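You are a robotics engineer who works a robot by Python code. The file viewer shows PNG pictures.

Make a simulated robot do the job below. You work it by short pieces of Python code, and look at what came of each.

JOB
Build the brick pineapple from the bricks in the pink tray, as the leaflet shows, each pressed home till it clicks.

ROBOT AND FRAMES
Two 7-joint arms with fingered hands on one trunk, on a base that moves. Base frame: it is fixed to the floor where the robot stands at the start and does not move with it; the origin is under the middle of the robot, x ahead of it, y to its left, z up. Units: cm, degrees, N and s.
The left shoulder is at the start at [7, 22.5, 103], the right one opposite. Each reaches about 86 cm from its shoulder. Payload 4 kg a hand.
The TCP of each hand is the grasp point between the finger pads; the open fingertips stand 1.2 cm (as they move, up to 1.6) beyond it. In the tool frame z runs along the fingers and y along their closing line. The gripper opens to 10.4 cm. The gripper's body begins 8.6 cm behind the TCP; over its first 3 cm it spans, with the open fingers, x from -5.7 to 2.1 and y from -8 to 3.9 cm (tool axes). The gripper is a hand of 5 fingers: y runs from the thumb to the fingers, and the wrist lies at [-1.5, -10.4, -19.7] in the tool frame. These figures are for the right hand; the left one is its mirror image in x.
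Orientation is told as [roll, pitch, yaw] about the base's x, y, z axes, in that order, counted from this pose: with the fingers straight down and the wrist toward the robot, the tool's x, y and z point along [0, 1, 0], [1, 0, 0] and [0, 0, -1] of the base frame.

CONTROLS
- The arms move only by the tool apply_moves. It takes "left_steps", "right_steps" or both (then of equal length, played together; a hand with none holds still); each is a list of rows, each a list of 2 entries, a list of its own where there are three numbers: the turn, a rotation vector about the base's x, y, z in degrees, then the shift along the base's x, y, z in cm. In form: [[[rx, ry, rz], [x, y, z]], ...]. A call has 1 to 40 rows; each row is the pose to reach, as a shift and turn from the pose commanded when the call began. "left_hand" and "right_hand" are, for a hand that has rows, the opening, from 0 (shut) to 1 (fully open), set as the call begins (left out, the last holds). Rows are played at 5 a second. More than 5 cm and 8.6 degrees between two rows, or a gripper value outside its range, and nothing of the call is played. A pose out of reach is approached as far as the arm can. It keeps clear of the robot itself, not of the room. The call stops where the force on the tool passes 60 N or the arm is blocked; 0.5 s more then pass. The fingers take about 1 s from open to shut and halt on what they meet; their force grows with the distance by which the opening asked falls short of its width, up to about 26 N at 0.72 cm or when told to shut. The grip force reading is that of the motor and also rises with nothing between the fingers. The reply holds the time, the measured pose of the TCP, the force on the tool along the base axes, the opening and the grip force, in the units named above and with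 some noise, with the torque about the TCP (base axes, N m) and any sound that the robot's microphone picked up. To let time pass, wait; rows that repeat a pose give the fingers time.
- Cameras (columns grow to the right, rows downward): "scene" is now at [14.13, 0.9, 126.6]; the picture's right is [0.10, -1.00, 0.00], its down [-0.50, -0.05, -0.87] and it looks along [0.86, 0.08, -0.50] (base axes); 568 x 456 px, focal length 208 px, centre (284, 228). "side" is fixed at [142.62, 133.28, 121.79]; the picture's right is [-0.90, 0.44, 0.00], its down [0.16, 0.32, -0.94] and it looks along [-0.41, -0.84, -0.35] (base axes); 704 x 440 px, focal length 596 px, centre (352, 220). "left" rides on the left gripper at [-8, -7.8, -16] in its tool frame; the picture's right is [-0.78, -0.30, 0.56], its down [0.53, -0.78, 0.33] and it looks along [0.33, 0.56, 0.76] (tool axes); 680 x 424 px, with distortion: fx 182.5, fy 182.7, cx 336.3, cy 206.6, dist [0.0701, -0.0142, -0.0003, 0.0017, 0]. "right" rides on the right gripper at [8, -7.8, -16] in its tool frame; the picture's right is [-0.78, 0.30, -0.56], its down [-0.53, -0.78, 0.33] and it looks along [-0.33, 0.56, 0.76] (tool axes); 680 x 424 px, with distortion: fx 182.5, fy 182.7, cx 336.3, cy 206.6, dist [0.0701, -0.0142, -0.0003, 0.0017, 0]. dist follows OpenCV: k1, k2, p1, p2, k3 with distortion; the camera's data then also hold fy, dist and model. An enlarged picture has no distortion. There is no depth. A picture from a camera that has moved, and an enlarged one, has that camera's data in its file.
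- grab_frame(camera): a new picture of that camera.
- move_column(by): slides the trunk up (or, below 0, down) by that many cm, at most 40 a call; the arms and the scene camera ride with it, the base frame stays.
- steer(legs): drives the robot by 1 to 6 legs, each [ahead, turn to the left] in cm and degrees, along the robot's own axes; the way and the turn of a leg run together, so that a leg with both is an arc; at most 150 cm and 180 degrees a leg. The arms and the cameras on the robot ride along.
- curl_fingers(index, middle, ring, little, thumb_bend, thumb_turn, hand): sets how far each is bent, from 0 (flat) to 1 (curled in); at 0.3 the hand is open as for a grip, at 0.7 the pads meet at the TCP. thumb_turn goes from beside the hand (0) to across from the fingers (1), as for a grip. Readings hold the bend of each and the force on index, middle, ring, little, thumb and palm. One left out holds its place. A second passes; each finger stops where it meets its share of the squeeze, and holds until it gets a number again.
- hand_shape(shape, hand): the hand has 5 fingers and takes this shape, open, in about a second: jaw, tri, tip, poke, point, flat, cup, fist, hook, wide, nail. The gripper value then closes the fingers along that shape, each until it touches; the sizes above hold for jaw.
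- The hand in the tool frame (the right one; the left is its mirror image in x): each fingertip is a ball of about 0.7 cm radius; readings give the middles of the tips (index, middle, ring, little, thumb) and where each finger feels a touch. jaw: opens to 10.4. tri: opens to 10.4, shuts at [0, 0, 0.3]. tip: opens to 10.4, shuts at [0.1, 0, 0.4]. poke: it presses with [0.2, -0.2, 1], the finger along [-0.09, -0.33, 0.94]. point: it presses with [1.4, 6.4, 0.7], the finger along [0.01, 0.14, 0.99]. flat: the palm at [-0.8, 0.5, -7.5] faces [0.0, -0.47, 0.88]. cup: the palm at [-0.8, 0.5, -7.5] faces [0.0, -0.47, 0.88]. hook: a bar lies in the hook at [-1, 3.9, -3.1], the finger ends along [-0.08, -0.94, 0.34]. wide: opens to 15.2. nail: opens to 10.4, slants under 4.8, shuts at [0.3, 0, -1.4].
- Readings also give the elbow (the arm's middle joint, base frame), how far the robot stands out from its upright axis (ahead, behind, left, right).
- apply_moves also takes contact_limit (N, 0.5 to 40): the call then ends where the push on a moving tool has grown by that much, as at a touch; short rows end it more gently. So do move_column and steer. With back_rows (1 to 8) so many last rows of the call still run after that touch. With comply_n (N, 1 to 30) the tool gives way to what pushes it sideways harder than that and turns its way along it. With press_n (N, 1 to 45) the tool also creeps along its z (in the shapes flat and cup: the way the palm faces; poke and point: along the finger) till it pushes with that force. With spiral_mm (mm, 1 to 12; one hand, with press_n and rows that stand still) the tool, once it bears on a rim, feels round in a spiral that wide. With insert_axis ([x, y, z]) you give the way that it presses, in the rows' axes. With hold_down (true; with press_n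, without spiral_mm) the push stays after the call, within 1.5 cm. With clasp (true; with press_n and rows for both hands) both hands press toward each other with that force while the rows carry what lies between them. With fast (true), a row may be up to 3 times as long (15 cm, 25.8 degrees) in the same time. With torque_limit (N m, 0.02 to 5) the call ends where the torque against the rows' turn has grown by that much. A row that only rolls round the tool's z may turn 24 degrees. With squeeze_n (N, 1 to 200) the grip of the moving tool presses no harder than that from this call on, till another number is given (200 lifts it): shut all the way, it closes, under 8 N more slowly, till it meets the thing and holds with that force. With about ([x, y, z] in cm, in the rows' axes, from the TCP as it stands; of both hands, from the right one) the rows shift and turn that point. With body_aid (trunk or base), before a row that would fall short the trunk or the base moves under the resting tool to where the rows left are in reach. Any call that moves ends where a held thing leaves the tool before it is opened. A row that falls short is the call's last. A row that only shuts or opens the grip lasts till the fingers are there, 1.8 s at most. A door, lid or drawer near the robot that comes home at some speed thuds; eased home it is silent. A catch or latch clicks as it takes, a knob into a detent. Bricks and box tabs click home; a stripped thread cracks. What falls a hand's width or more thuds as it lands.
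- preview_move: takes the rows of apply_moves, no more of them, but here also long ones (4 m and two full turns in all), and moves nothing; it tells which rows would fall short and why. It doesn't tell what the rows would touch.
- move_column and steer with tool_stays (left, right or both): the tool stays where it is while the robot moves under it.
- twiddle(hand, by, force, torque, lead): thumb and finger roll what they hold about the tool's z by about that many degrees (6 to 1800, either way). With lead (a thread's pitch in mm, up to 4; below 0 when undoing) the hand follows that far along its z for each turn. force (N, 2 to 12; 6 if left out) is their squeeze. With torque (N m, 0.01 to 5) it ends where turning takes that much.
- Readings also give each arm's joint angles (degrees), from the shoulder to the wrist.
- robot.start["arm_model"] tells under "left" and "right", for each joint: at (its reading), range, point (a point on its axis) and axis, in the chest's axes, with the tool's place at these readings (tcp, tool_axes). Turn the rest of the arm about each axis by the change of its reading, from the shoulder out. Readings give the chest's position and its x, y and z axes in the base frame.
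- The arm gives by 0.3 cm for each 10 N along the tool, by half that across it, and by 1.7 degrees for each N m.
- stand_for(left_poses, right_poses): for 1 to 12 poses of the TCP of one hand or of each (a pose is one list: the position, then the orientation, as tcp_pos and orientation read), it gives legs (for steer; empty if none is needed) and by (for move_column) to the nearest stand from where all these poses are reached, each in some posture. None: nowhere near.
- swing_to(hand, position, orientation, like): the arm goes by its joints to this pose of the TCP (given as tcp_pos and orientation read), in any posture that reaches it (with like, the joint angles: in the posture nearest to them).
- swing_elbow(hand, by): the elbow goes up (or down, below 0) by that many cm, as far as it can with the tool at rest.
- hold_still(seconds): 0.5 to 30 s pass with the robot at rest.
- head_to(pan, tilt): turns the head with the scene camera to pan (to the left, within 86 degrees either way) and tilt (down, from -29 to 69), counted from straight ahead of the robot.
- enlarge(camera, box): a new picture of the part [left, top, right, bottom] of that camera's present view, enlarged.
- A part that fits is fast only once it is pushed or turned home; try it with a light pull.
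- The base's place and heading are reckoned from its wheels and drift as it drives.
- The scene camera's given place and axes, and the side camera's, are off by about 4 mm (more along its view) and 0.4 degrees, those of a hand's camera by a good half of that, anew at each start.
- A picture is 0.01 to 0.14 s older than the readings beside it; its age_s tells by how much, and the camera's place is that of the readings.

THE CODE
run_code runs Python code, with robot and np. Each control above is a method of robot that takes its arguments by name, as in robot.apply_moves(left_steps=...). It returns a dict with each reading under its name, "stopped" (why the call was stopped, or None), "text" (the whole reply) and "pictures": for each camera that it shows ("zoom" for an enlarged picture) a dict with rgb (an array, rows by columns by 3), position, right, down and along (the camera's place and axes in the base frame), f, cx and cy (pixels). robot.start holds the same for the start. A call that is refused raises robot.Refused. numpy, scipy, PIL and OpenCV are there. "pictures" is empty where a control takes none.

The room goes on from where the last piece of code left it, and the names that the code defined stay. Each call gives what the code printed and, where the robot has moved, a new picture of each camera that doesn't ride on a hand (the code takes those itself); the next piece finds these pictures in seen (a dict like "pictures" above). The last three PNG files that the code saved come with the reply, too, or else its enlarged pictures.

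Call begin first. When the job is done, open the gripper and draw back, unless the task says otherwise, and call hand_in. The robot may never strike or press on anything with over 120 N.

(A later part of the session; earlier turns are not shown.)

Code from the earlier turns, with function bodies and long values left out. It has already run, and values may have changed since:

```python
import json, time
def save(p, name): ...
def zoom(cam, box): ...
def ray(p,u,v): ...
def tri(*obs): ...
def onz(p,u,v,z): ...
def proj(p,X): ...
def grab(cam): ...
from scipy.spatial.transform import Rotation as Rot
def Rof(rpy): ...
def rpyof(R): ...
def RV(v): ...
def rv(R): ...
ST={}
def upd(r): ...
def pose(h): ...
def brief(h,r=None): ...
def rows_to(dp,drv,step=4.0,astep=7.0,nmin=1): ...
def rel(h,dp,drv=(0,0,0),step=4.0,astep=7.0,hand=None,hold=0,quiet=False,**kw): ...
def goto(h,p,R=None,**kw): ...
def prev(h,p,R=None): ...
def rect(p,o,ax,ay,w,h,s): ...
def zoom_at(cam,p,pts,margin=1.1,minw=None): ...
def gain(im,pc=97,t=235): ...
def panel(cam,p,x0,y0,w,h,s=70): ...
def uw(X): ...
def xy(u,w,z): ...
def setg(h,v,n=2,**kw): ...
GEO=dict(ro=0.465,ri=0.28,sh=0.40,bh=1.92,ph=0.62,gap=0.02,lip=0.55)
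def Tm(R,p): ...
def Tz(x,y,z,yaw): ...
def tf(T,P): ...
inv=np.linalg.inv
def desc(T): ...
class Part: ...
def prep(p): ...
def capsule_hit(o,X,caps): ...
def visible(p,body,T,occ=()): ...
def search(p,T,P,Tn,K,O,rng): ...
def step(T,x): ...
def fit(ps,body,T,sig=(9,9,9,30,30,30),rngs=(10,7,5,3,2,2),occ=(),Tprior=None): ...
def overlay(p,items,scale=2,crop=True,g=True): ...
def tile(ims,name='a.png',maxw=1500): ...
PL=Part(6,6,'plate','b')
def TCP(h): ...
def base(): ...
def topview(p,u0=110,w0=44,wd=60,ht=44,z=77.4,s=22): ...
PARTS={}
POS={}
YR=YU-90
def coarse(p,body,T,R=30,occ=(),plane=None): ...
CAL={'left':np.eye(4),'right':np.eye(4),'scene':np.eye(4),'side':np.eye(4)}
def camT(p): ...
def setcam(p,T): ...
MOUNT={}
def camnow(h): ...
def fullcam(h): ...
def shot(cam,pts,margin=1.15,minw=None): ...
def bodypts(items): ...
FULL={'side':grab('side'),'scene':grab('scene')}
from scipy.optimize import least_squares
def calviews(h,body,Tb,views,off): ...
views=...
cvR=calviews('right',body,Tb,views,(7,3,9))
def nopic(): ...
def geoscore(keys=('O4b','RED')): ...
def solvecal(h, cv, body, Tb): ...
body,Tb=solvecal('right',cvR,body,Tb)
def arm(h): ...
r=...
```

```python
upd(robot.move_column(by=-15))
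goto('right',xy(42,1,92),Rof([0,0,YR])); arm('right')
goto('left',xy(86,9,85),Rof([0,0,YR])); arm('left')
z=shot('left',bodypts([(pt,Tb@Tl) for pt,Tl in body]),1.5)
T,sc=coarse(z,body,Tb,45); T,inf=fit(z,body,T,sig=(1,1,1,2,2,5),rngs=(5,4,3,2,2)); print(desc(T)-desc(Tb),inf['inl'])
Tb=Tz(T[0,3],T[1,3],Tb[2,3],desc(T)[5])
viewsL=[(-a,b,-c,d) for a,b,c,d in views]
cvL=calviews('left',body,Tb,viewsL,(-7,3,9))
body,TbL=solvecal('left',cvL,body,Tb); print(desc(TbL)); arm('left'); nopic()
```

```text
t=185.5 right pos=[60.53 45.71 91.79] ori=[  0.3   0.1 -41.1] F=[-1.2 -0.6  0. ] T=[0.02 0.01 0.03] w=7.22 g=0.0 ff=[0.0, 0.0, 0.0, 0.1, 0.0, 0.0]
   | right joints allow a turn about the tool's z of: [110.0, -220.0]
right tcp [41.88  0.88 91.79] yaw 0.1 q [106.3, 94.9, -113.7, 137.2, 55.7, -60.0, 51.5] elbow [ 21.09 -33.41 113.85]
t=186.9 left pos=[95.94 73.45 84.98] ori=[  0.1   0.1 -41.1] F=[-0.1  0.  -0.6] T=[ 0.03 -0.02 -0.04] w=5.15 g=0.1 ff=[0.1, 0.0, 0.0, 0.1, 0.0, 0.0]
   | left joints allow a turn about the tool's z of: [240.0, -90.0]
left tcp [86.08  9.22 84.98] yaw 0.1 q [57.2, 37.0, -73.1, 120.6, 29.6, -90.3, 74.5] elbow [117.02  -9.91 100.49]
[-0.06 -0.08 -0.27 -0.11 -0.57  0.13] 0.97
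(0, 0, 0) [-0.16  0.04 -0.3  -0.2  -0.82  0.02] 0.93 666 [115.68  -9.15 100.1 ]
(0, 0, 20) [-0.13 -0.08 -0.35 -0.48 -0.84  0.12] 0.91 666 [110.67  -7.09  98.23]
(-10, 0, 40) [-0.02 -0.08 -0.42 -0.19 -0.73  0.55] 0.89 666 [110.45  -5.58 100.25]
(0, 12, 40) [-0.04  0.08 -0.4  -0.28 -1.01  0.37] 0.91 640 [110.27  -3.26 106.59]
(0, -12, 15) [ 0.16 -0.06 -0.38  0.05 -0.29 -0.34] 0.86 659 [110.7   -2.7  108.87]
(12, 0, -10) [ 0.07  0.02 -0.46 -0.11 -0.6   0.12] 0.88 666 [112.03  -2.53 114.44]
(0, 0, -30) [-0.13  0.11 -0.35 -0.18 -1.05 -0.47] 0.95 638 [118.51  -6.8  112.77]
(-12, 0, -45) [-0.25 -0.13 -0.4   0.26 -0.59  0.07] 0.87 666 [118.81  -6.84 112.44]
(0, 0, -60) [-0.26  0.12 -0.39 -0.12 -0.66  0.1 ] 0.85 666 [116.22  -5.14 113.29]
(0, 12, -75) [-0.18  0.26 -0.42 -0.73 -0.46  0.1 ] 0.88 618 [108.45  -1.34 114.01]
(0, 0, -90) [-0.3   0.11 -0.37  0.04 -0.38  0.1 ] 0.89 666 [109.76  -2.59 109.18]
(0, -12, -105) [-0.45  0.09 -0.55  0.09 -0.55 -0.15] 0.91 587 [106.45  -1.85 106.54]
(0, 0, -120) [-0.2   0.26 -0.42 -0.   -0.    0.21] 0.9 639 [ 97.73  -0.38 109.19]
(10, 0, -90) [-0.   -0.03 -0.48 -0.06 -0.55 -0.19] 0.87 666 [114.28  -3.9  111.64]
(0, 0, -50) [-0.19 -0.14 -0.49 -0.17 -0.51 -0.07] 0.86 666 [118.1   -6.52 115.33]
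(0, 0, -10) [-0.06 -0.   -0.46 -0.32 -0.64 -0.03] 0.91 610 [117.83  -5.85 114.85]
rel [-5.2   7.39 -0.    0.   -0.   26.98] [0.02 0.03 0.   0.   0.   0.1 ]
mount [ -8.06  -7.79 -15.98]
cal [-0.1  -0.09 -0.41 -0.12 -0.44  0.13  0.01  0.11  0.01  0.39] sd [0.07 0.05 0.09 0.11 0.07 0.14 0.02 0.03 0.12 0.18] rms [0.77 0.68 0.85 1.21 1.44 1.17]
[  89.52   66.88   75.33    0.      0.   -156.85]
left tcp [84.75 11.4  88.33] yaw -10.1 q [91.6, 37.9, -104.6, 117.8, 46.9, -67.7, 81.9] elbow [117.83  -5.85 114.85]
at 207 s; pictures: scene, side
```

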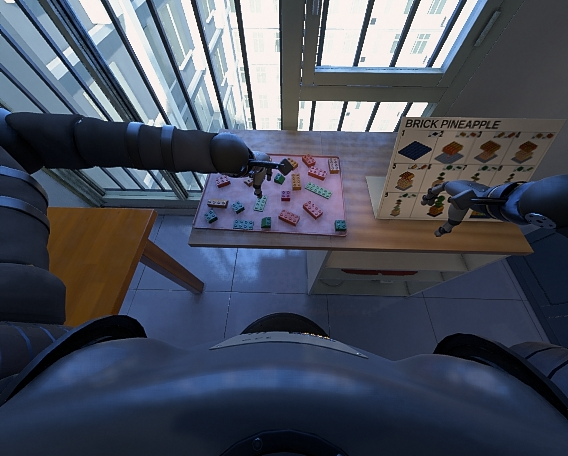

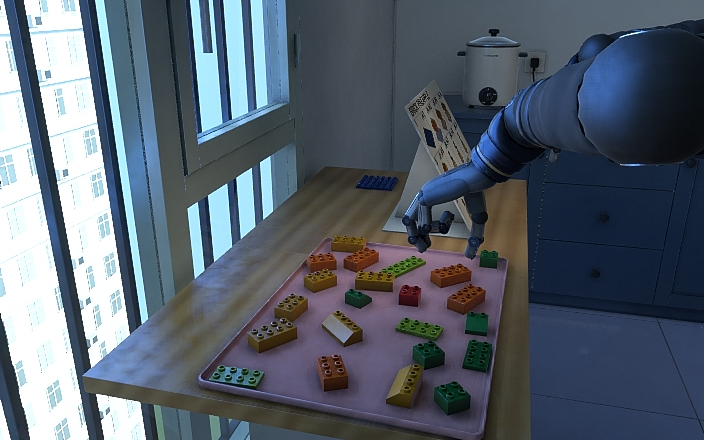

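```python
ZF=75.3
goto('left',xy(104,2,100),Rof([0,0,YR-10]),quiet=True); arm('left')
r=upd(robot.swing_elbow(hand='right',by=-12)); arm('right')
FULL['scene']=grab('scene')
POS['O4b']=TbL@body[0][1]; POS['RED']=TbL@body[1][1]
def remap(keys=None,anchor='RED'):
    FULL['scene']=grab('scene'); keys=keys or list(POS)
    z=shot('scene',[xy(u,w,76) for u in(56,108) for w in(2,42)],1.05); new={}
    for k in keys:
        T=POS[k].copy(); T[2,3]=ZF
        T,sc=coarse(z,PARTS[k],T,9); T,inf=fit(z,PARTS[k],T,sig=(1,1,.01,.01,.01,5),rngs=(3,2,2)); new[k]=(T,inf['inl'])
    return new,z
old=dict(POS); new,z=remap()
off=POS['RED'][:3,3]-new['RED'][0][:3,3]; print(off,POS['O4b'][:3,3]-new['O4b'][0][:3,3])
for k in new:
    if k not in('O4b','RED'): POS[k]=new[k][0].copy(); POS[k][:3,3]+=off
    print(k,uw(POS[k][:3,3]),round(desc(POS[k])[5]-YR,1),new[k][1],end=' | ')
src3=r'''
def wrap(a): return (a+180)%360-180
def intool(z,T): return inv(z['tcp'])@T
def see(cam,body,T,R=30,sig=(1,1,1,2,2,6),occ=(),margin=1.3,extra=None):
    if isinstance(body,Part): body=[(body,np.eye(4))]
    pts=bodypts([(pt,T@Tl) for pt,Tl in body])
    if extra is not None: pts=np.vstack([pts,extra])
    z=shot(cam,pts,margin)
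    if R: T,sc=coarse(z,body,T,R,occ)
    T,inf=fit(z,body,T,sig=sig,rngs=(5,4,3,2,2),occ=occ)
    return T,inf,z
def graspT(k,mode,yaw_pref,hgt,dx=0,dy=0):
    # tool pose in the brick's frame; mode 'ends': closing line along the brick's x
    best=None
    for a in ((0,180) if mode=='ends' else (90,-90) if mode=='across' else (0,90,180,-90)):
        e=abs(wrap(desc(POS[k])[5]+a-YR-yaw_pref))
        if best is None or e<best[0]: best=(e,a)
    return Tm(Rof([0,0,best[1]]),[dx,dy,hgt])
def movetool(h,D,z=None,**kw):
    # D: wanted tool pose, in the present tool frame
    Rc=pose(h)[1] if z is None else z['tcp'][:3,:3]
    return rel(h,Rc@D[:3,3],Rc@rv(D[:3,:3]),**kw)
def flat(T,z=None):
    d=desc(T); return Tz(d[0],d[1],d[2] if z is None else z,d[5])
def up(T,dz): T=T.copy(); T[2,3]+=dz; return T
def over(h,T,zsafe=None,**kw):
    p0,R0_=pose(h); zs=max(T[2,3],p0[2]) if zsafe is None else zsafe
    if zs-p0[2]>0.5: rel(h,[0,0,zs-p0[2]],quiet=True)
    a0=wrap(rpyof(R0_)[2]-YR); a1=wrap(rpyof(T[:3,:3])[2]-YR)
    if abs(a1-a0)>170: goto(h,(pose(h)[0]+[*T[:2,3],zs])/2,Rof([0,0,YR+(a0+a1)/2]),quiet=True)
    r=goto(h,[*T[:2,3],zs],T[:3,:3],quiet=True,**kw)
    if 'out of reach' in r['text']: print('SHORT',[l for l in r['text'].split('\n') if 'out of reach' in l])
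    if zs-T[2,3]>0.3: r=goto(h,T[:3,3],T[:3,:3],quiet=True,step=3)
    if 'out of reach' in r['text']: print('SHORT',[l for l in r['text'].split('\n') if 'out of reach' in l])
    return r
'''
open('vis3.py','w').write(src3); exec(src3)
H='right'; k='O4b'
G=graspT(k,'across',0,1.8)
setg(H,5.0/10.4)
over(H,up(POS[k]@G,5),92); arm(H)
T,inf,z=see(H,PARTS[k],POS[k]); print(desc(T)-desc(POS[k]),inf['inl'],inf['sd'])
tile([overlay(z,[(PARTS[k],T)],1,False)])
```

```text
left tcp [103.77   1.92  99.91] yaw -10.2 q [106.4, 83.1, -95.2, 137.8, 73.0, -70.3, 48.1] elbow [131.38 -27.29 116.08]
right tcp [42.02  1.   91.73] yaw 0.0 q [134.2, 96.6, -136.9, 137.5, 57.9, -65.2, 48.6] elbow [ 20.81 -33.46 111.24]
[-0.43  0.26  0.03] [-0.41  0.27  0.03]
L1 [105.29  34.36  75.33] 184.6 0.61 | Y4a [95.53 33.68 75.33] -126.8 0.52 | Y3a [87.37 34.06 75.33] -100.0 0.53 | Y3b [77.28 33.49 75.33] -127.1 0.82 | O3a [70.33 35.09 75.33] 211.6 0.57 | Y4b [60.75 32.84 75.33] 184.4 0.59 | O4a [67.01 29.09 75.33] -114.1 0.76 | O3b [101.63  22.6   75.33] -60.9 0.6 | YSa [91.12 25.26 75.33] -41.5 0.78 | GSa [81.06 25.59 75.33] 158.4 0.79 | Y4c [74.98 24.4  75.33] 187.2 0.8 | L6 [66.93 20.85 75.33] -119.1 0.6 | RED [78.4  17.64 75.33] -88.6 0.8 | L2 [86.94 13.98 75.33] 169.9 0.51 | YSb [101.7   13.59  75.33] -92.6 0.82 | G1 [94.45 11.85 75.33] 220.6 0.81 | G2 [102.73   7.57  75.33] 220.3 0.86 | GP [91.56  5.26 75.33] -91.2 0.65 | GSb [84.3   6.39 75.33] 1.9 0.85 | O4b [76.91  8.72 75.33] -115.6 0.78 | O4c [69.09 12.27 75.33] -136.6 0.72 | G3 [60.27  6.48 75.33] -88.8 0.84 | right tcp [76.91  8.54 82.15] yaw -25.6 q [93.5, 6.6, -115.2, 104.0, 56.8, -87.6, 130.5] elbow [ 52.     0.03 114.99]
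[ 0.1  -0.11  0.43 -0.   -0.18 -0.49] 0.83 [0.03 0.03 0.05 0.52 0.36 0.2 ]
at 216 s; pictures: scene, side, a.png
```

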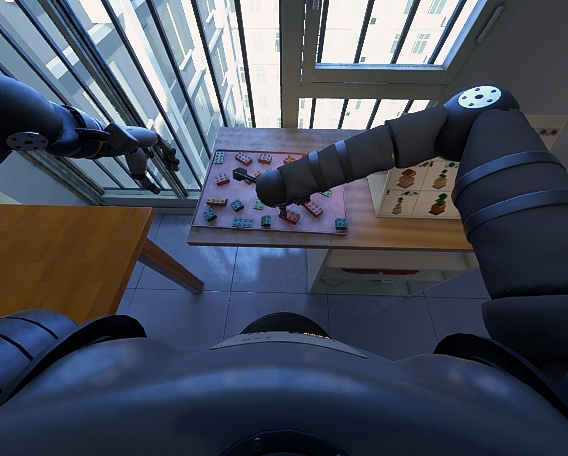

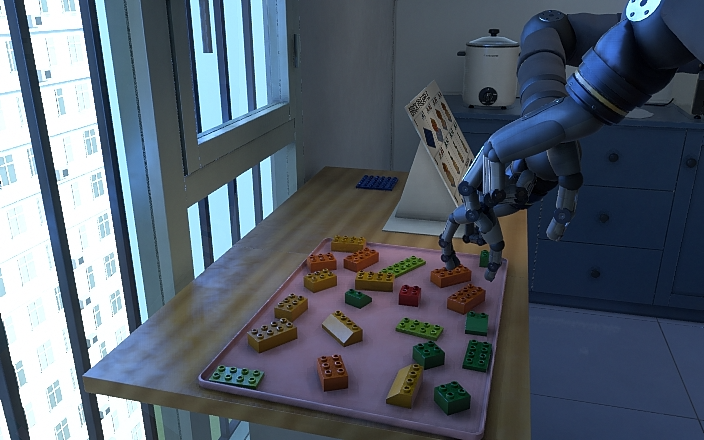

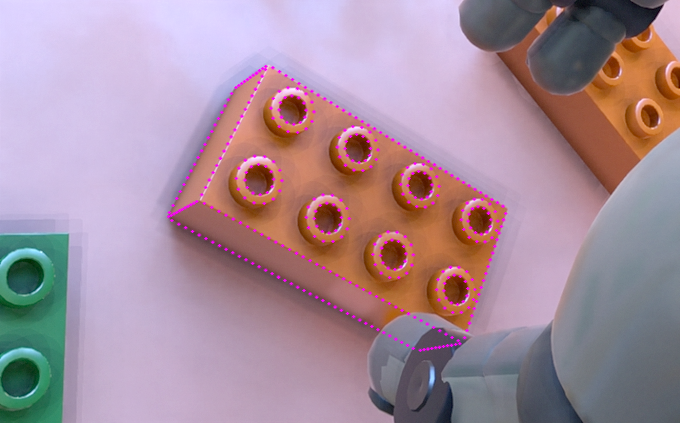

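```python
dl=np.mean([POS[k_][:3,3]-old[k_][:3,3] for k_ in('Y3b','YSa','GSa','Y4c','YSb','G1','G2','GSb','G3')],0); print(dl)
for k_ in POS:
    if k_ not in('O4b','RED'): POS[k_]=old[k_].copy(); POS[k_][:3,3]+=dl; POS[k_][2,3]=ZF
for i in range(3):
    upd(robot.hold_still(seconds=0.5))
    T,inf,z=see(H,PARTS[k],POS[k]); print(desc(T)-desc(POS[k]),inf['inl'],z['tcp'][:3,3],pose(H)[0],z['age_s'],ST['chest position'],intool(z,T)[:3,3])
nopic()
```

```text
[-0.38  0.26  0.08]
[-0.05  0.01  0.1  -0.23 -0.39 -0.49] 0.82 [89.34 66.95 82.1 ] [89.32 67.07 82.11] 0.136 [52.51, 98.51, 113.89] [0.09 0.11 6.66]
[-0.05  0.02  0.1  -0.24 -0.36 -0.48] 0.81 [89.34 66.95 82.1 ] [89.31 67.06 82.11] 0.113 [52.51, 98.51, 113.89] [0.09 0.1  6.67]
[-0.06  0.01  0.11 -0.23 -0.39 -0.49] 0.83 [89.34 66.94 82.11] [89.31 67.06 82.12] 0.123 [52.51, 98.51, 113.89] [0.09 0.1  6.67]
at 218 s; pictures: scene, side
```

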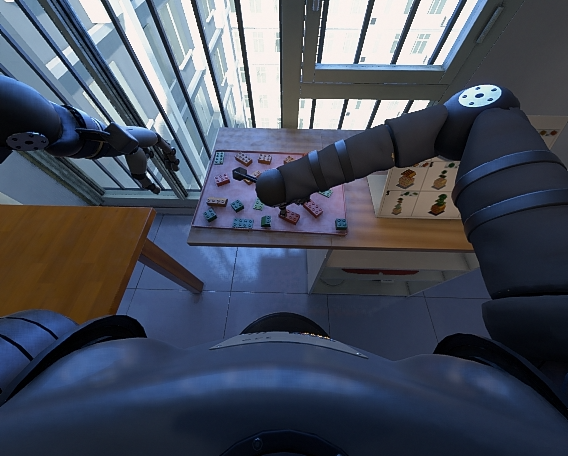

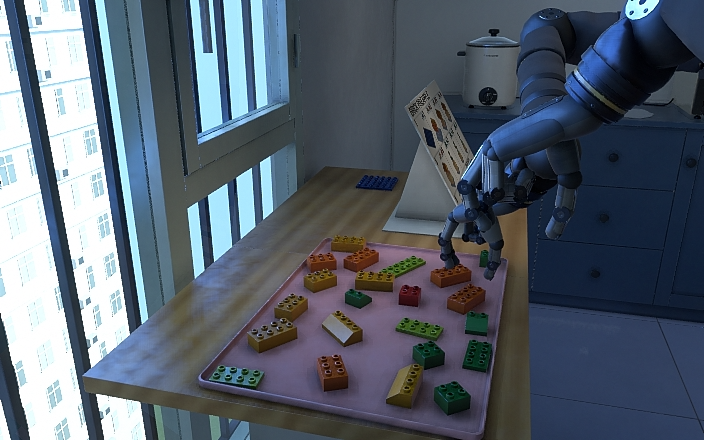

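```python
def approach(h,k,G,stages=(1.8,0.0),tol=0.12):
    pt=PARTS[k]
    for dz in stages:
        T,inf,z=see(h,pt,POS[k],sig=(1,1,1,.5,.5,6)); POS[k]=flat(T,ZF if abs(T[2,3]-ZF)<.6 and POS[k][2,3]>75.15 else POS[k][2,3])
        D=inv(z['tcp'])@up(flat(T)@G,dz); print(' approach',dz,'inl',inf['inl'],'move',D[:3,3],rv(D[:3,:3]))
        assert inf['inl']>0.45
        r=movetool(h,D,z,step=1.0 if dz>0 else 0.5,quiet=True,hold=1,contact_limit=3)
        if r['stopped']: return False
    T,inf,z=see(h,pt,POS[k],sig=(1,1,1,.5,.5,6)); D=inv(z['tcp'])@flat(T)@G; print(' at grasp: rest',D[:3,3],rv(D[:3,:3]),inf['inl'])
    if np.abs(D[:3,3]).max()>tol:
        movetool(h,D,z,quiet=True,hold=1,contact_limit=3)
    return True
INH={}
def inhand(h,k,guess=None,R=20,sig=(1,1,1,4,4,6)):
    g=INH[h] if guess is None else guess
    z=shot(h,tf(TCP(h)@g,PARTS[k].corners),1.3)
    T=z['tcp']@g
    if R: T,sc=coarse(z,PARTS[k],T,R)
    T,inf=fit(z,PARTS[k],T,sig=sig,rngs=(5,4,3,2,2)); INH[h]=intool(z,T)
    return T,inf,z
def showin(h,G): 
    E=inv(G)@inv(INH[h]) if False else None
    Gn=inv(INH[h]); print(' tool in brick',Gn[:3,3],'turn',rv(Gn[:3,:3]@G[:3,:3].T))
ok=approach(H,k,G); print(ok)
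if ok:
    r=setg(H,0,n=3,squeeze_n=8); brief(H,r); print(ST['right_fingertips'],ST.get('right_touch'))
    T,inf,z1=inhand(H,k,inv(G)); showin(H,G); print(inf['inl']); o1=overlay(z1,[(PARTS[k],T)],1,False)
    r=setg(H,0,n=3,squeeze_n=200); brief(H,r); print(ST['right_fingertips'],ST.get('right_touch'))
    T,inf,z=inhand(H,k); showin(H,G)
    r=rel(H,[0,0,5],step=1)
    T,inf,z=inhand(H,k); showin(H,G); print(inf['inl'],inf['sd'],ST['right_fingertips'])
    tile([o1,overlay(z,[(PARTS[k],T)],1,False)])
```

```text
approach 1.8 inl 0.83 move [0.1  0.1  3.06] [-0.05 -0.03  0.52]
 approach 0.0 inl 0.86 move [-0.11  0.08  1.81] [0.23 0.27 0.1 ]
 at grasp: rest [0.12 0.12 0.  ] [ 0.04 -0.07  0.09] 0.78
True
t=222.8 right pos=[89.39 66.94 77.49] ori=[  0.2  -0.1 -67.3] F=[ 0.3 -2.9 10.7] T=[-0.43 -0.28 -0.06] w=1.73 g=7.9 ff=[3.0, 3.4, 0.1, 0.0, 6.7, 0.1]
   | right joints allow a turn about the tool's z of: [70.0, -100.0]
[[0.87, 1.52, 0.38], [-0.85, 1.67, 0.44], [-2.44, -0.77, -5.67], [-3.78, -0.82, -6.22], [-0.02, -2.11, 0.44]] [[0.92, 1.28, 0.38], [-0.78, 1.4, 0.69], None, None, [0.05, -1.8, 0.4]]
 tool in brick [0.11 0.31 2.05] turn [ 0.09  0.55 -1.39]
0.67
t=223.9 right pos=[89.33 66.97 77.2 ] ori=[  0.1   0.  -67.2] F=[ 0.  -2.   2.5] T=[-0.07 -0.08 -0.05] w=1.32 g=25.8 ff=[12.9, 13.0, 0.1, 0.1, 26.2, 0.1]
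   | right joints allow a turn about the tool's z of: [70.0, -100.0]
[[0.87, 1.52, 0.38], [-0.85, 1.67, 0.44], [-2.53, -0.6, -6.54], [-3.8, -0.63, -7.06], [-0.08, -1.93, 0.34]] [[0.91, 1.37, 0.48], [-0.88, 1.35, 0.55], None, None, [-0.07, -1.76, 0.33]]
 tool in brick [0.05 0.22 1.73] turn [ 2.42  0.48 -2.08]
t=225.4 right pos=[89.52 66.98 82.16] ori=[  0.1   0.  -67.2] F=[ 0.3 -0.8  0.3] T=[-0.01 -0.02 -0.02] w=1.24 g=26.3 ff=[13.7, 13.9, 0.1, 0.0, 27.7, 0.0]
   | right joints allow a turn about the tool's z of: [70.0, -90.0]
 tool in brick [-0.    0.19  1.75] turn [ 3.31  0.56 -1.95]
0.63 [0.02 0.03 0.05 0.44 0.37 0.25] [[0.88, 1.37, 0.47], [-0.85, 1.67, 0.44], [-2.48, -0.38, -6.59], [-3.71, -0.57, -7.1], [-0.22, -1.9, 0.3]]
at 225 s; pictures: scene, side, a.png
```

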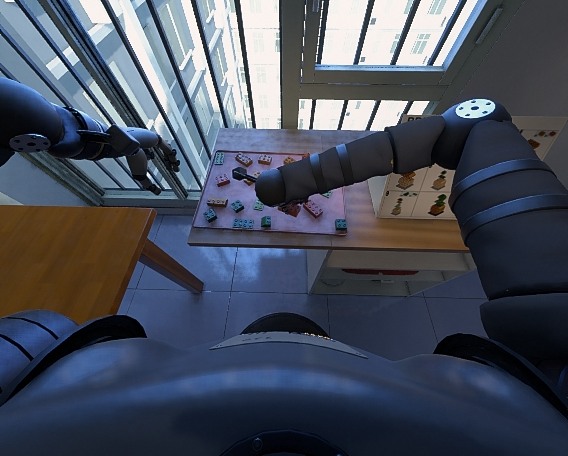

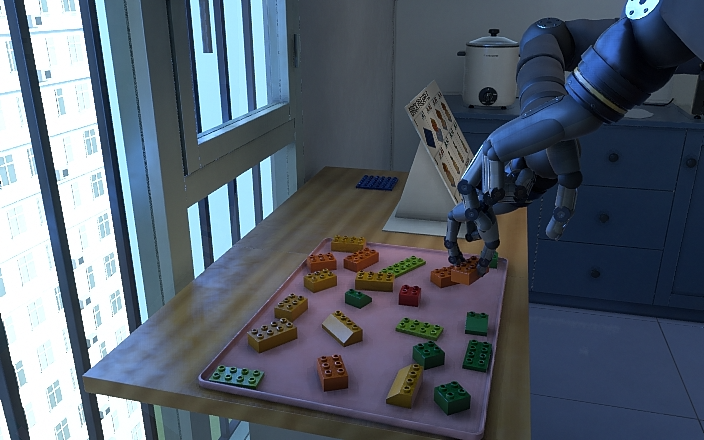

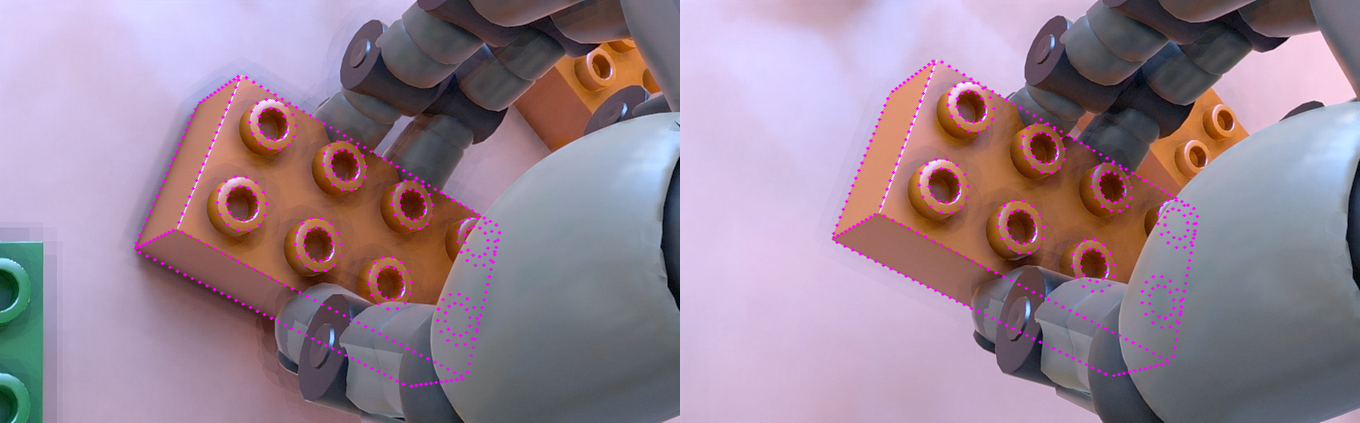

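```python
def putdown(h,k,Tt,width,zsafe=84):
    pt=PARTS[k]
    over(h,up(Tt,1.2)@inv(INH[h]),zsafe)
    r=rel(h,[0,0,-2.0],step=0.15,contact_limit=2.5,quiet=True)
    zc=(TCP(h)@INH[h])[2,3]; print(' down at',zc)
    r=setg(h,(width+1.6)/10.4,n=3); 
    T,inf,z=see(h,pt,Tt,sig=(1,1,1,2,2,6)); POS[k]=flat(T,Tt[2,3]); print(' left at',uw(T[:3,3]),desc(T)[3:]-[0,0,YR],inf['inl'])
    rel(h,[0,0,5],step=1.5,quiet=True)
    return z,T
a=wrap(desc(POS[k])[5]-YR); print(a)
Tt=Tz(*xy(52,5.5,0)[:2],75.03,YR-90)
z,T=putdown(H,k,Tt,3.2,83); arm(H)
o1=overlay(z,[(PARTS[k],T)],1,False)
k='O4c'; G=graspT(k,'across',-30,1.8)
over(H,up(POS[k]@G,5),83); arm(H)
ok=approach(H,k,G); print(ok)
if ok:
    r=setg(H,0,n=3,squeeze_n=200); brief(H,r); print(ST['right_fingertips'],ST.get('right_touch'))
    r=rel(H,[0,0,5],step=1)
    T,inf,z=inhand(H,k,inv(G)); showin(H,G); print(inf['inl'],inf['sd'],ST['right_fingertips'])
    tile([o1,overlay(z,[(PARTS[k],T)],1,False)])
```

```text
-116.10697660976808
t=230.8 right pos=[70.77 49.95 76.72] ori=[  0.4  -3.2 -43.2] F=[0.1 0.9 0.2] T=[0.   0.01 0.01] w=1.24 g=26.3 ff=[14.0, 14.0, 0.0, 0.0, 28.3, 0.0] STOP: stopped in row 9 (right hand): the force on the tool changed by as much as was asked; the commanded pose now lies on the row's line, as far along as the tool got
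   | right joints allow a turn about the tool's z of: [100.0, -50.0]
   | stopped in row 9 (right hand): the force on the tool changed by as much as was asked; the commanded pose now lies on the row's line, as far along as the tool got
 down at 74.97120794127217
 left at [51.78  5.65 75.09] [  0.09  -0.33 -89.66] 0.75
right tcp [51.74  5.91 81.83] yaw -1.9 q [90.6, 65.5, -120.0, 130.7, 25.9, -60.9, 91.2] elbow [ 24.42 -17.71 112.94]
right tcp [69.17 12.09 82.02] yaw -46.6 q [83.6, 17.2, -103.5, 99.6, 53.6, -100.7, 131.7] elbow [ 45.96  -0.88 109.88]
 approach 1.8 inl 0.87 move [0.04 0.02 3.1 ] [-0.08 -0.    0.53]
 approach 0.0 inl 0.89 move [ 0.02 -0.1   1.87] [-0.11 -0.01  0.12]
 at grasp: rest [ 0.    0.04 -0.  ] [-0.09 -0.16  0.18] 0.76
True
t=241.8 right pos=[87.09 58.72 77.38] ori=[  0.1  -0.1 -88.1] F=[-0.1  0.9  2.3] T=[ 0.07  0.01 -0.04] w=1.56 g=25.6 ff=[0.0, 0.1, 0.0, 0.0, 0.0, 0.1]
   | right joints allow a turn about the tool's z of: [60.0, -100.0]
[[0.89, 1.23, 0.36], [-0.7, 1.37, 0.37], [-2.46, -0.7, -5.78], [-3.64, -0.66, -6.39], [-0.05, -2.23, 0.33]] [[0.79, 1.41, 0.5], [-0.92, 1.43, 0.64], None, None, [-0.24, -1.71, 0.35]]
t=243.3 right pos=[87.07 59.   82.14] ori=[  0.    0.  -88.1] F=[-0.1  0.1 -0.2] T=[-0.03 -0.02 -0.02] w=1.22 g=26.1 ff=[17.4, 11.8, 0.1, 0.0, 29.2, 0.0]
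   | right joints allow a turn about the tool's z of: [60.0, -100.0]
 tool in brick [0.08 0.45 2.04] turn [1.91 0.47 1.04]
0.25 [0.07 0.05 0.08 0.58 1.34 0.71] [[0.71, 1.16, 0.45], [-1.43, 1.12, 0.34], [-2.49, -0.53, -6.46], [-3.66, -0.53, -7.1], [0.23, -2.13, 0.36]]
at 243 s; pictures: scene, side, a.png
```

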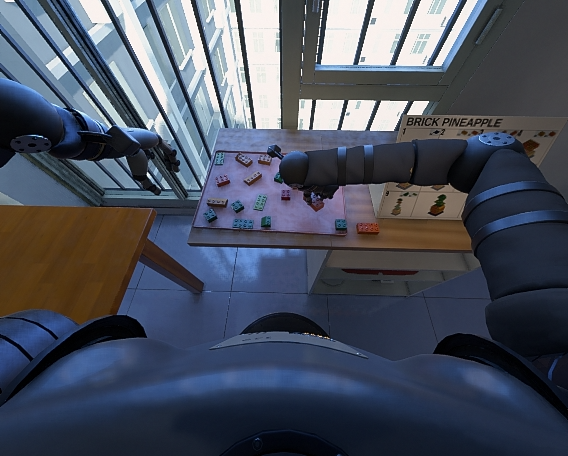

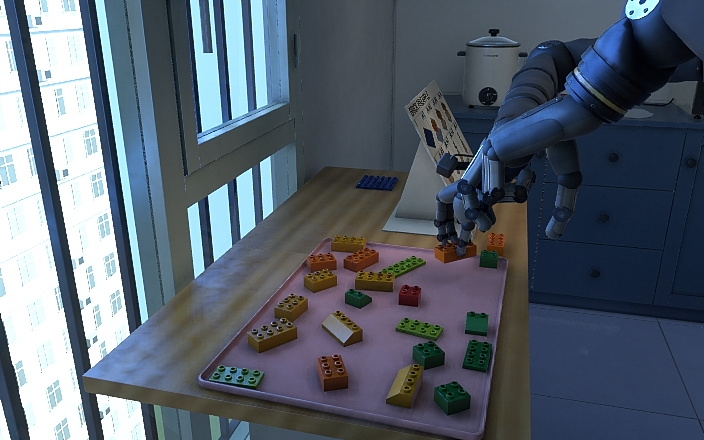

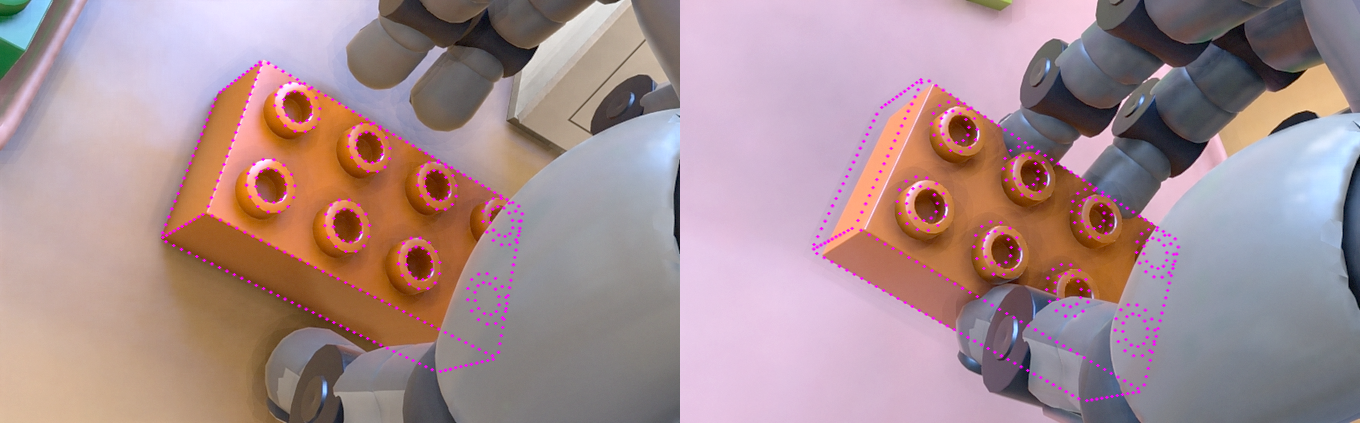

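```python
src4=r'''
def robustfit(z,pt,T,R=30,sig=(1,1,1,8,8,8),occ=(),good=0.55,ang=(-8,0,8),angz=(-4,0,4)):
    T0,sc=coarse(z,pt,T,R,occ); Tb_,ib=fit(z,pt,T0,sig=sig,rngs=(6,5,4,3,2,2),occ=occ)
    if ib['inl']>=good: return Tb_,ib
    c=[]; hc=1.2
    for rx in ang:
        for ry in ang:
            for rz in angz:
                T1=T@Tz(0,0,hc,0)@Tm(RV([rx,ry,rz]),[0,0,0])@Tz(0,0,-hc,0); T1,sc=coarse(z,pt,T1,R,occ); c.append((sc,T1))
    c.sort(key=lambda a:-a[0])
    for sc,T1 in c[:5]:
        T1,i1=fit(z,pt,T1,sig=sig,rngs=(8,6,5,4,3,2,2),occ=occ)
        if i1['inl']*i1['n']>ib['inl']*ib['n']: Tb_,ib=T1,i1
    return Tb_,ib
def inhand(h,k,guess=None,R=30,good=0.55):
    g=INH[h] if guess is None else guess
    z=shot(h,tf(TCP(h)@g,PARTS[k].corners),1.3)
    T,inf=robustfit(z,PARTS[k],z['tcp']@g,R,good=good); INH[h]=intool(z,T)
    return T,inf,z
'''
open('vis4.py','w').write(src4); exec(src4)
t0=time.time(); T,inf,z=inhand(H,k,inv(G)); showin(H,G); print(inf['inl'],inf['sd'],time.time()-t0)
zs=shot('side',tf(T,PARTS[k].corners),2)
tile([overlay(z,[(PARTS[k],T)],1,False),gain(zs['rgb'],99)])
```

```text
tool in brick [-0.11  0.48  1.97] turn [2.87 2.58 2.2 ]
0.62 [0.02 0.04 0.05 0.47 0.39 0.25] 1.102637529373169
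at 243 s; pictures: a.png
```

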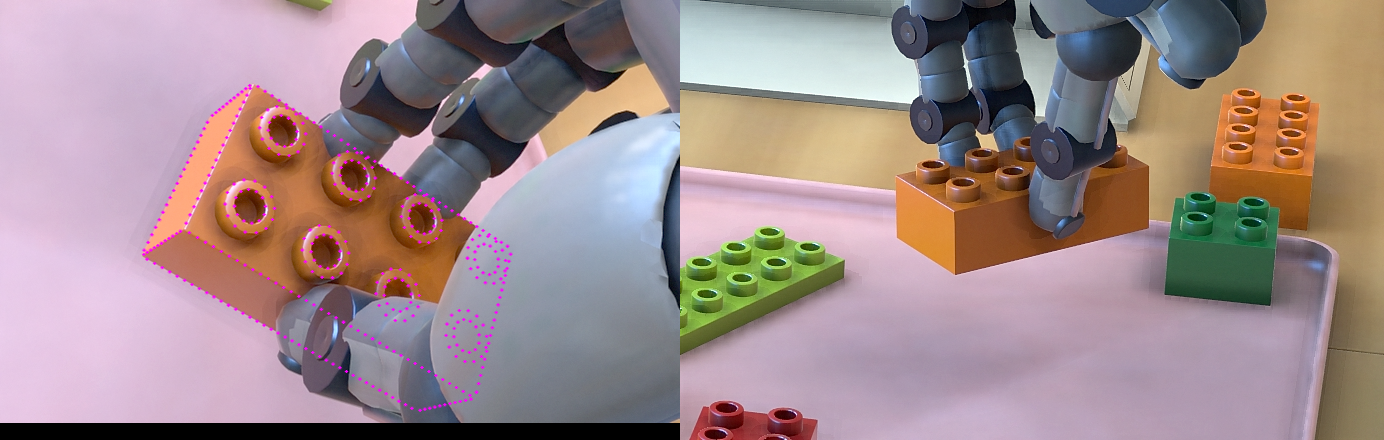

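```python
import builtins
def rel(h,dp,drv=(0,0,0),step=4.0,astep=7.0,hand=None,hold=0,quiet=False,**kw):
    rows=rows_to(np.array(dp,float),np.array(drv,float),step,astep)
    rows+= [rows[-1]]*hold
    a={h+'_steps':rows}
    if hand is not None: a[h+'_hand']=float(hand)
    r=upd(robot.apply_moves(**a,**kw))
    if not quiet or r.get('stopped'): brief(h,r)
    return r
def brief(h,r=None):
    s=f"t={ST['t']} {h[0]} uw={uw(ST[h+'_tcp_pos'])} F={np.array(ST[h+'_contact_force'])} T={np.array(ST[h+'_wrist_torque'])} w={ST[h+'_width']} ff={[ST[h+'_finger forces'][i] for i in(0,1,4)]}"
    if r is not None:
        for l in r['text'].split('\n'):
            if not l.startswith(('t:','left_','right_','trunk travel','robot x','stands out','chest ','head pan','left joints allow','right joints allow')): s+='\n   | '+l.replace('; the commanded pose now lies on the row\'s line, as far along as the tool got','')
    print(s)
z,T=putdown(H,k,POS[k].copy(),3.2,82)
G=graspT(k,'across',-30,1.65)
ok=approach(H,k,G); print(ok)
INH[H]=inv(G)
for sq in (4,8,12,16):
    r=setg(H,0,n=3,squeeze_n=sq); brief(H,r)
    T,inf,z=inhand(H,k); showin(H,G)
r=rel(H,[0,0,5],step=1)
T,inf,z=inhand(H,k); showin(H,G); print(inf['inl'],ST['right_fingertips'],ST['right_touch'])
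upd(robot.hold_still(seconds=5)); T,inf,z=inhand(H,k); showin(H,G)
tile([overlay(z,[(PARTS[k],T)],1,False)])
```

```text
t=248.3 r uw=[68.73 12.66 76.91] F=[ 1.6 -1.2  2. ] T=[-0.02  0.01  0.04] w=0.22 ff=[16.0, 17.5, 32.6]
   | stopped in row 14 (right hand): the force on the tool changed by as much as was asked
 down at 74.93842543090969
 left at [68.82 11.48 75.27] [   0.74    0.41 -136.45] 0.15
 approach 1.8 inl 0.14 move [-0.6  -1.4   3.25] [ 2.75 -2.28  2.31]
Traceback (most recent call last):
  File "code41", line 19, in <module>
    ok=approach(H,k,G); print(ok)
  File "code38", line 7, in approach
    assert inf['inl']>0.45
           ^^^^^^^^^^^^^^^
AssertionError
at 251 s; pictures: scene, side, 335_zoom.png, 337_zoom.png
```

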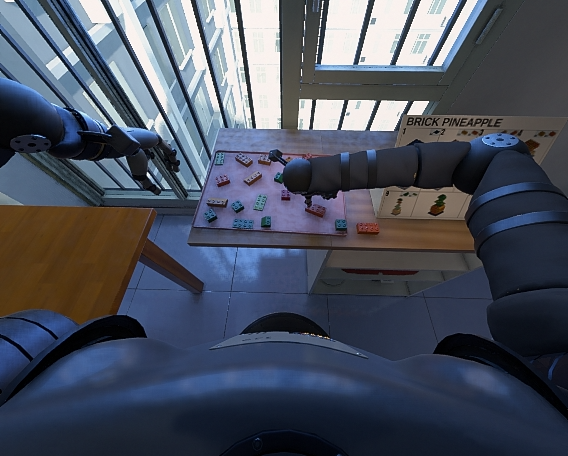

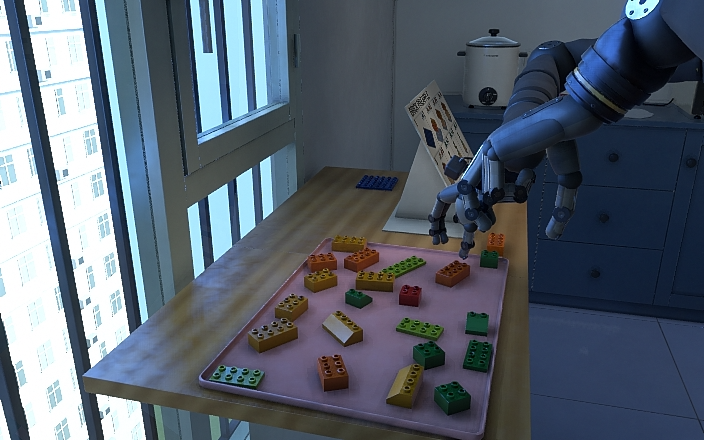

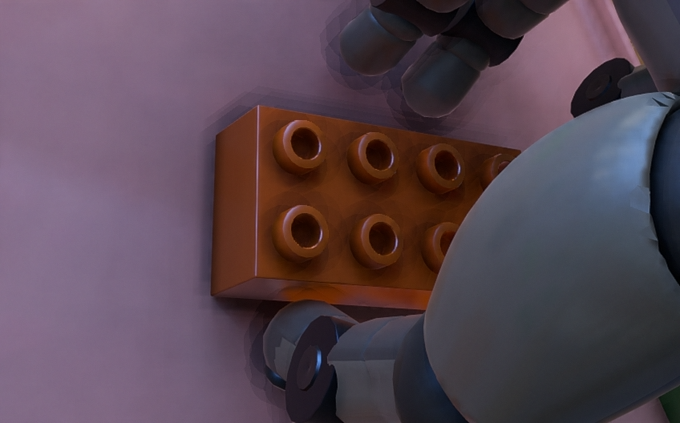

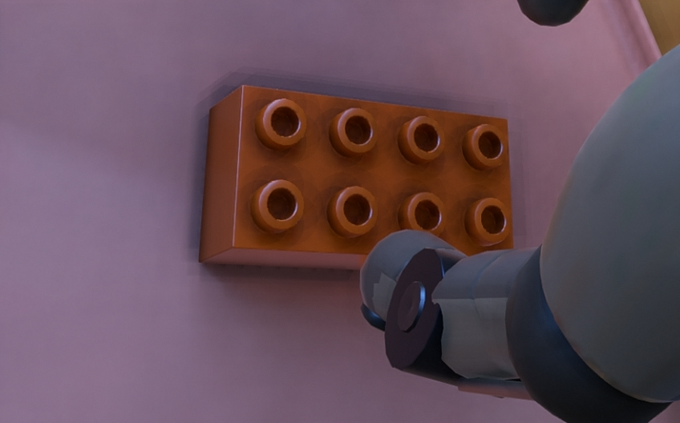

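```python
def locate(cam,k,R=45,yaws=range(-30,31,5),T=None,margin=1.6,occ=()):
    pt=PARTS[k]; T=POS[k] if T is None else T
    z=shot(cam,tf(T,pt.corners),margin); c=[]
    for a in yaws:
        T1,sc=coarse(z,pt,T@Tz(0,0,0,a),R,occ); c.append((sc,T1))
    c.sort(key=lambda a:-a[0]); best=None
    for sc,T1 in c[:3]:
        T1,i1=fit(z,pt,T1,sig=(1,1,.3,.5,.5,6),rngs=(7,5,4,3,2,2),occ=occ)
        if best is None or i1['inl']*i1['n']>best[1]['inl']*best[1]['n']: best=(T1,i1)
    POS[k]=flat(best[0],T[2,3]); print(' located',k,uw(best[0][:3,3]),round(wrap(desc(best[0])[5]-YR),1),best[1]['inl'])
    return best[0],best[1],z
POS[k]=Tz(*xy(69,12.3,0)[:2],ZF,YR-136)
T,inf,z=locate(H,k); o1=overlay(z,[(PARTS[k],T)],1)
G=graspT(k,'across',-30,1.65)
ok=approach(H,k,G); print(ok)
INH[H]=inv(G)
for sq in (4,8,12):
    r=setg(H,0,n=3,squeeze_n=sq); brief(H,r)
    T,inf,z=inhand(H,k); showin(H,G)
r=rel(H,[0,0,5],step=1)
T,inf,z=inhand(H,k); showin(H,G); print(inf['inl'],ST['right_fingertips'],ST['right_touch'])
for i in range(3):
    upd(robot.hold_still(seconds=5)); T,inf,z=inhand(H,k); showin(H,G)
tile([o1,overlay(z,[(PARTS[k],T)],1,False)])
```

```text
located O4c [68.12 11.94 75.43] -113.6 0.83
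 approach 1.8 inl 0.81 move [-0.78 -0.27  3.07] [  3.17  -1.68 -21.14]
 approach 0.0 inl 0.81 move [-0.14 -0.04  1.78] [ 0.32 -0.24  0.23]
 at grasp: rest [ 0.06 -0.01  0.03] [-0.2  -0.   -0.16] 0.75
True
t=256.3 r uw=[68.11 12.09 77.39] F=[ 0.9 -2.2  3. ] T=[0.17 0.15 0.01] w=1.49 ff=[0.0, 0.0, 0.1]
 tool in brick [0.18 0.55 1.97] turn [-0.08  0.46 -2.72]
t=257.4 r uw=[68.14 11.89 77.26] F=[ 1.1 -0.1  1.1] T=[ 0.1   0.06 -0.02] w=1.56 ff=[0.0, 0.0, 0.0]
 tool in brick [0.17 0.54 1.77] turn [ 0.29  0.42 -2.57]
t=258.2 r uw=[68.14 11.92 77.26] F=[0.7 0.2 1.8] T=[ 0.08  0.04 -0.01] w=1.34 ff=[0.0, 0.0, 0.0]
 tool in brick [0.13 0.52 1.75] turn [ 1.68  0.38 -1.78]
t=259.7 r uw=[68.14 11.92 82.01] F=[-0.3 -0.2 -0.7] T=[-0.03 -0.01  0.02] w=1.34 ff=[7.0, 6.2, 13.1]
 tool in brick [0.11 0.5  1.75] turn [ 2.14 -0.34 -2.3 ]
0.64 [[0.87, 1.2, 0.51], [-0.77, 1.36, 0.39], [-2.53, -0.39, -6.52], [-3.67, -0.59, -6.96], [-0.11, -2.27, 0.35]] [[0.99, 1.08, 0.3], [-0.72, 1.08, 0.78], None, None, [-0.08, -1.98, 0.47]]
 tool in brick [0.14 0.51 1.76] turn [ 2.16  0.79 -2.63]
 tool in brick [0.11 0.52 1.75] turn [ 2.04  0.49 -2.41]
 tool in brick [0.11 0.52 1.76] turn [ 2.13  1.54 -1.15]
at 275 s; pictures: scene, side, a.png
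```

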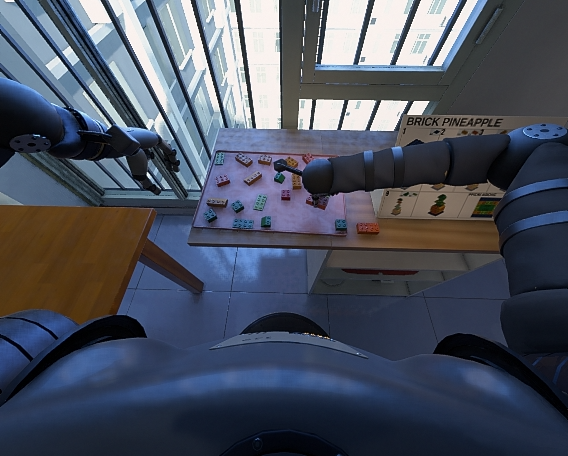

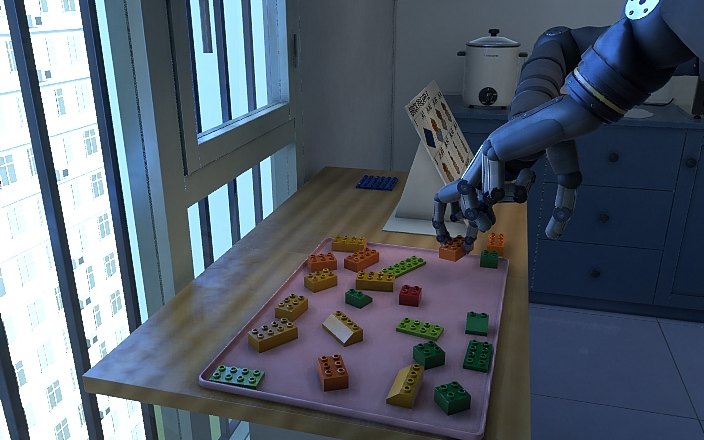

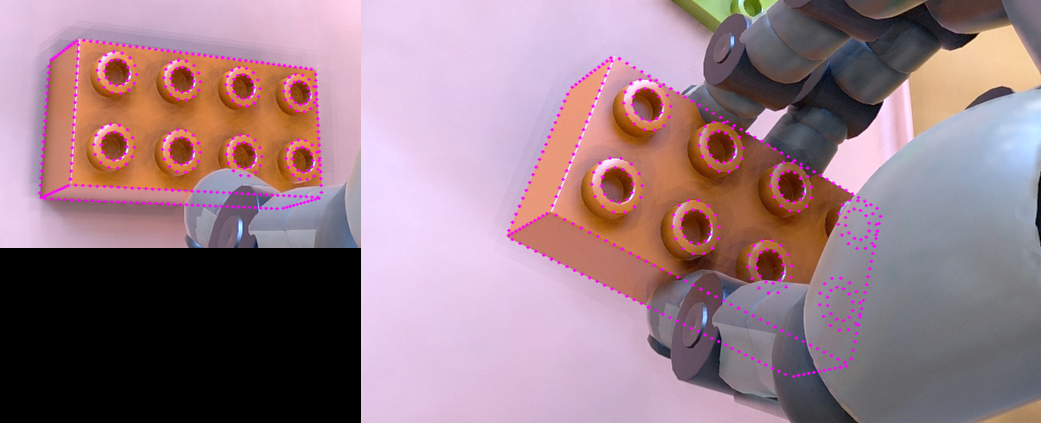

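```python
for i in range(3):
    T,inf,z=inhand(H,k,R=0); showin(H,G)
for i in range(6):
    r=upd(robot.hold_still(seconds=0.5)); T,inf,z=inhand(H,k,R=0); showin(H,G); print('   ',inf['inl'],ST['right_finger forces'],ST['right_width'],ST['right_gripper_force'],ST['right_bend'])
nopic()
```

```text
tool in brick [0.11 0.52 1.76] turn [ 2.13  1.54 -1.14]
 tool in brick [0.11 0.51 1.76] turn [ 2.16  1.54 -1.13]
 tool in brick [0.11 0.52 1.76] turn [ 2.13  1.54 -1.13]
 tool in brick [0.11 0.52 1.76] turn [ 2.15  1.54 -1.14]
    0.62 [6.8, 6.8, 0.1, 0.1, 13.6, 0.0] 1.27 11.7 [0.65, 0.65, 1.0, 1.0, 0.61, 1.0]
 tool in brick [0.11 0.52 1.76] turn [ 2.13  1.54 -1.15]
    0.62 [6.8, 6.8, 0.1, 0.0, 13.6, 0.1] 1.27 11.8 [0.65, 0.65, 1.0, 1.0, 0.61, 1.0]
 tool in brick [0.08 0.53 1.76] turn [ 2.1   1.1  -2.74]
    0.62 [7.6, 7.4, 0.1, 0.0, 14.8, 0.1] 1.28 11.9 [0.65, 0.65, 1.0, 1.0, 0.64, 1.0]
 tool in brick [0.08 0.53 1.75] turn [ 2.01  1.07 -2.93]
    0.65 [7.5, 7.4, 0.0, 0.0, 14.9, 0.0] 1.28 12.3 [0.65, 0.65, 1.0, 1.0, 0.64, 1.0]
 tool in brick [0.09 0.53 1.75] turn [ 1.99  1.08 -2.58]
    0.63 [7.7, 7.1, 0.0, 0.1, 14.7, 0.1] 1.28 12.1 [0.65, 0.65, 1.0, 1.0, 0.64, 1.0]
 tool in brick [0.09 0.53 1.75] turn [ 1.98  1.07 -2.59]
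    0.63 [7.7, 7.1, 0.0, 0.0, 14.8, 0.1] 1.28 12.2 [0.65, 0.65, 1.0, 1.0, 0.64, 1.0]
at 278 s; pictures: scene, side
```

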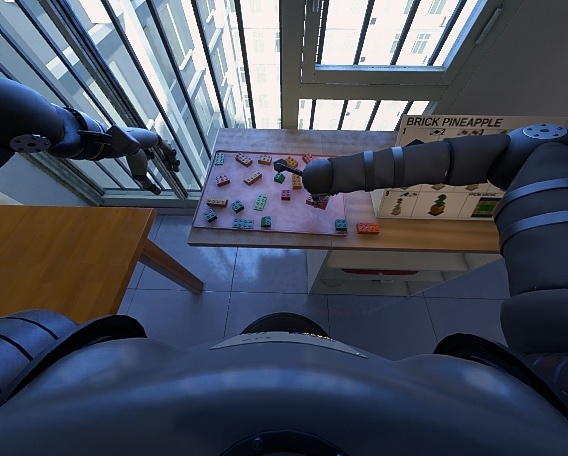

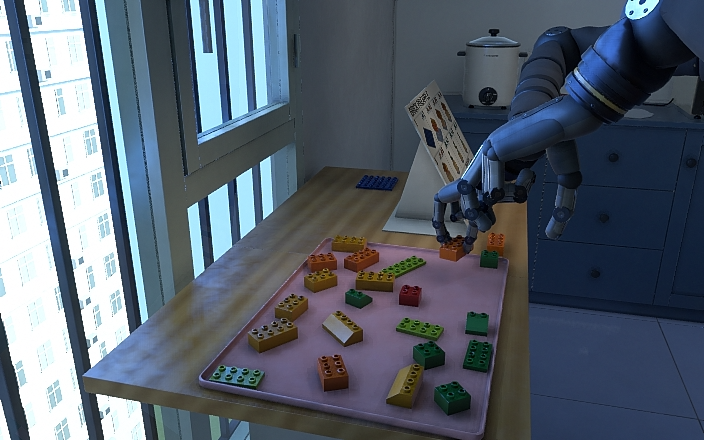

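```python
def rframe(a,l,z):
    x,y,hd=ST['robot x, y, heading']; return np.array([x,y,0])+RV([0,0,hd])@np.array([a,l,0.])+[0,0,z]
def heading(): return ST['robot x, y, heading'][2]
goto('right',rframe(48,-16,96),Rof([0,0,heading()+10]),step=3,astep=5,quiet=True); arm('right')
goto('left',rframe(48,20,98),Rof([0,0,heading()-10]),quiet=True); arm('left')
r=upd(robot.move_column(by=130-ST['chest position'][2])); arm('right'); arm('left'); print(ST['stands out'])
def drive_to(u,w,back=False,end=None):
    b=base(); d=np.array([u,w])-b[:2]; th=np.degrees(np.arctan2(-d[1],d[0])); L_=np.linalg.norm(d)
    if back: th=wrap(th+180); L_=-L_
    r=upd(robot.steer(legs=[[0,float(wrap(th-b[2]))],[float(L_),0]])); print('drive',r['stopped'],base())
    if end is not None and not r['stopped']:
        r=upd(robot.steer(legs=[[0,float(wrap(end-base()[2]))]])); print('turn',r['stopped'],base())
    return r
r=drive_to(-23,-42,back=True); brief('right'); nopic()
```

```text
right tcp [59.96  8.28 95.91] yaw 10.0 q [106.6, 55.4, -104.8, 128.9, 61.7, -67.8, 71.1] elbow [ 27.99 -13.01 119.15]
left tcp [96.26  7.79 97.93] yaw -10.2 q [114.7, 61.0, -109.9, 129.1, 67.5, -65.0, 64.4] elbow [126.69 -16.63 120.79]
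right tcp [ 59.99   8.19 111.88] yaw 10.1 q [106.4, 54.9, -104.8, 128.9, 61.4, -68.3, 71.3] elbow [ 27.96 -12.94 134.96]
left tcp [ 96.27   7.88 114.01] yaw -10.2 q [114.9, 61.0, -110.2, 129.2, 67.5, -64.9, 64.5] elbow [126.99 -16.75 136.63]
[54.8, 27.0, 57.4, 55.3]
drive None [-22.46 -45.63  -2.46]
t=293.0 r uw=[ 24.94 -27.05 112.12] F=[ 0.4 -0.4 -0.5] T=[-0.01 -0.02 -0.01] w=1.07 ff=[8.1, 6.3, 14.3]
at 293 s; pictures: scene, side
```

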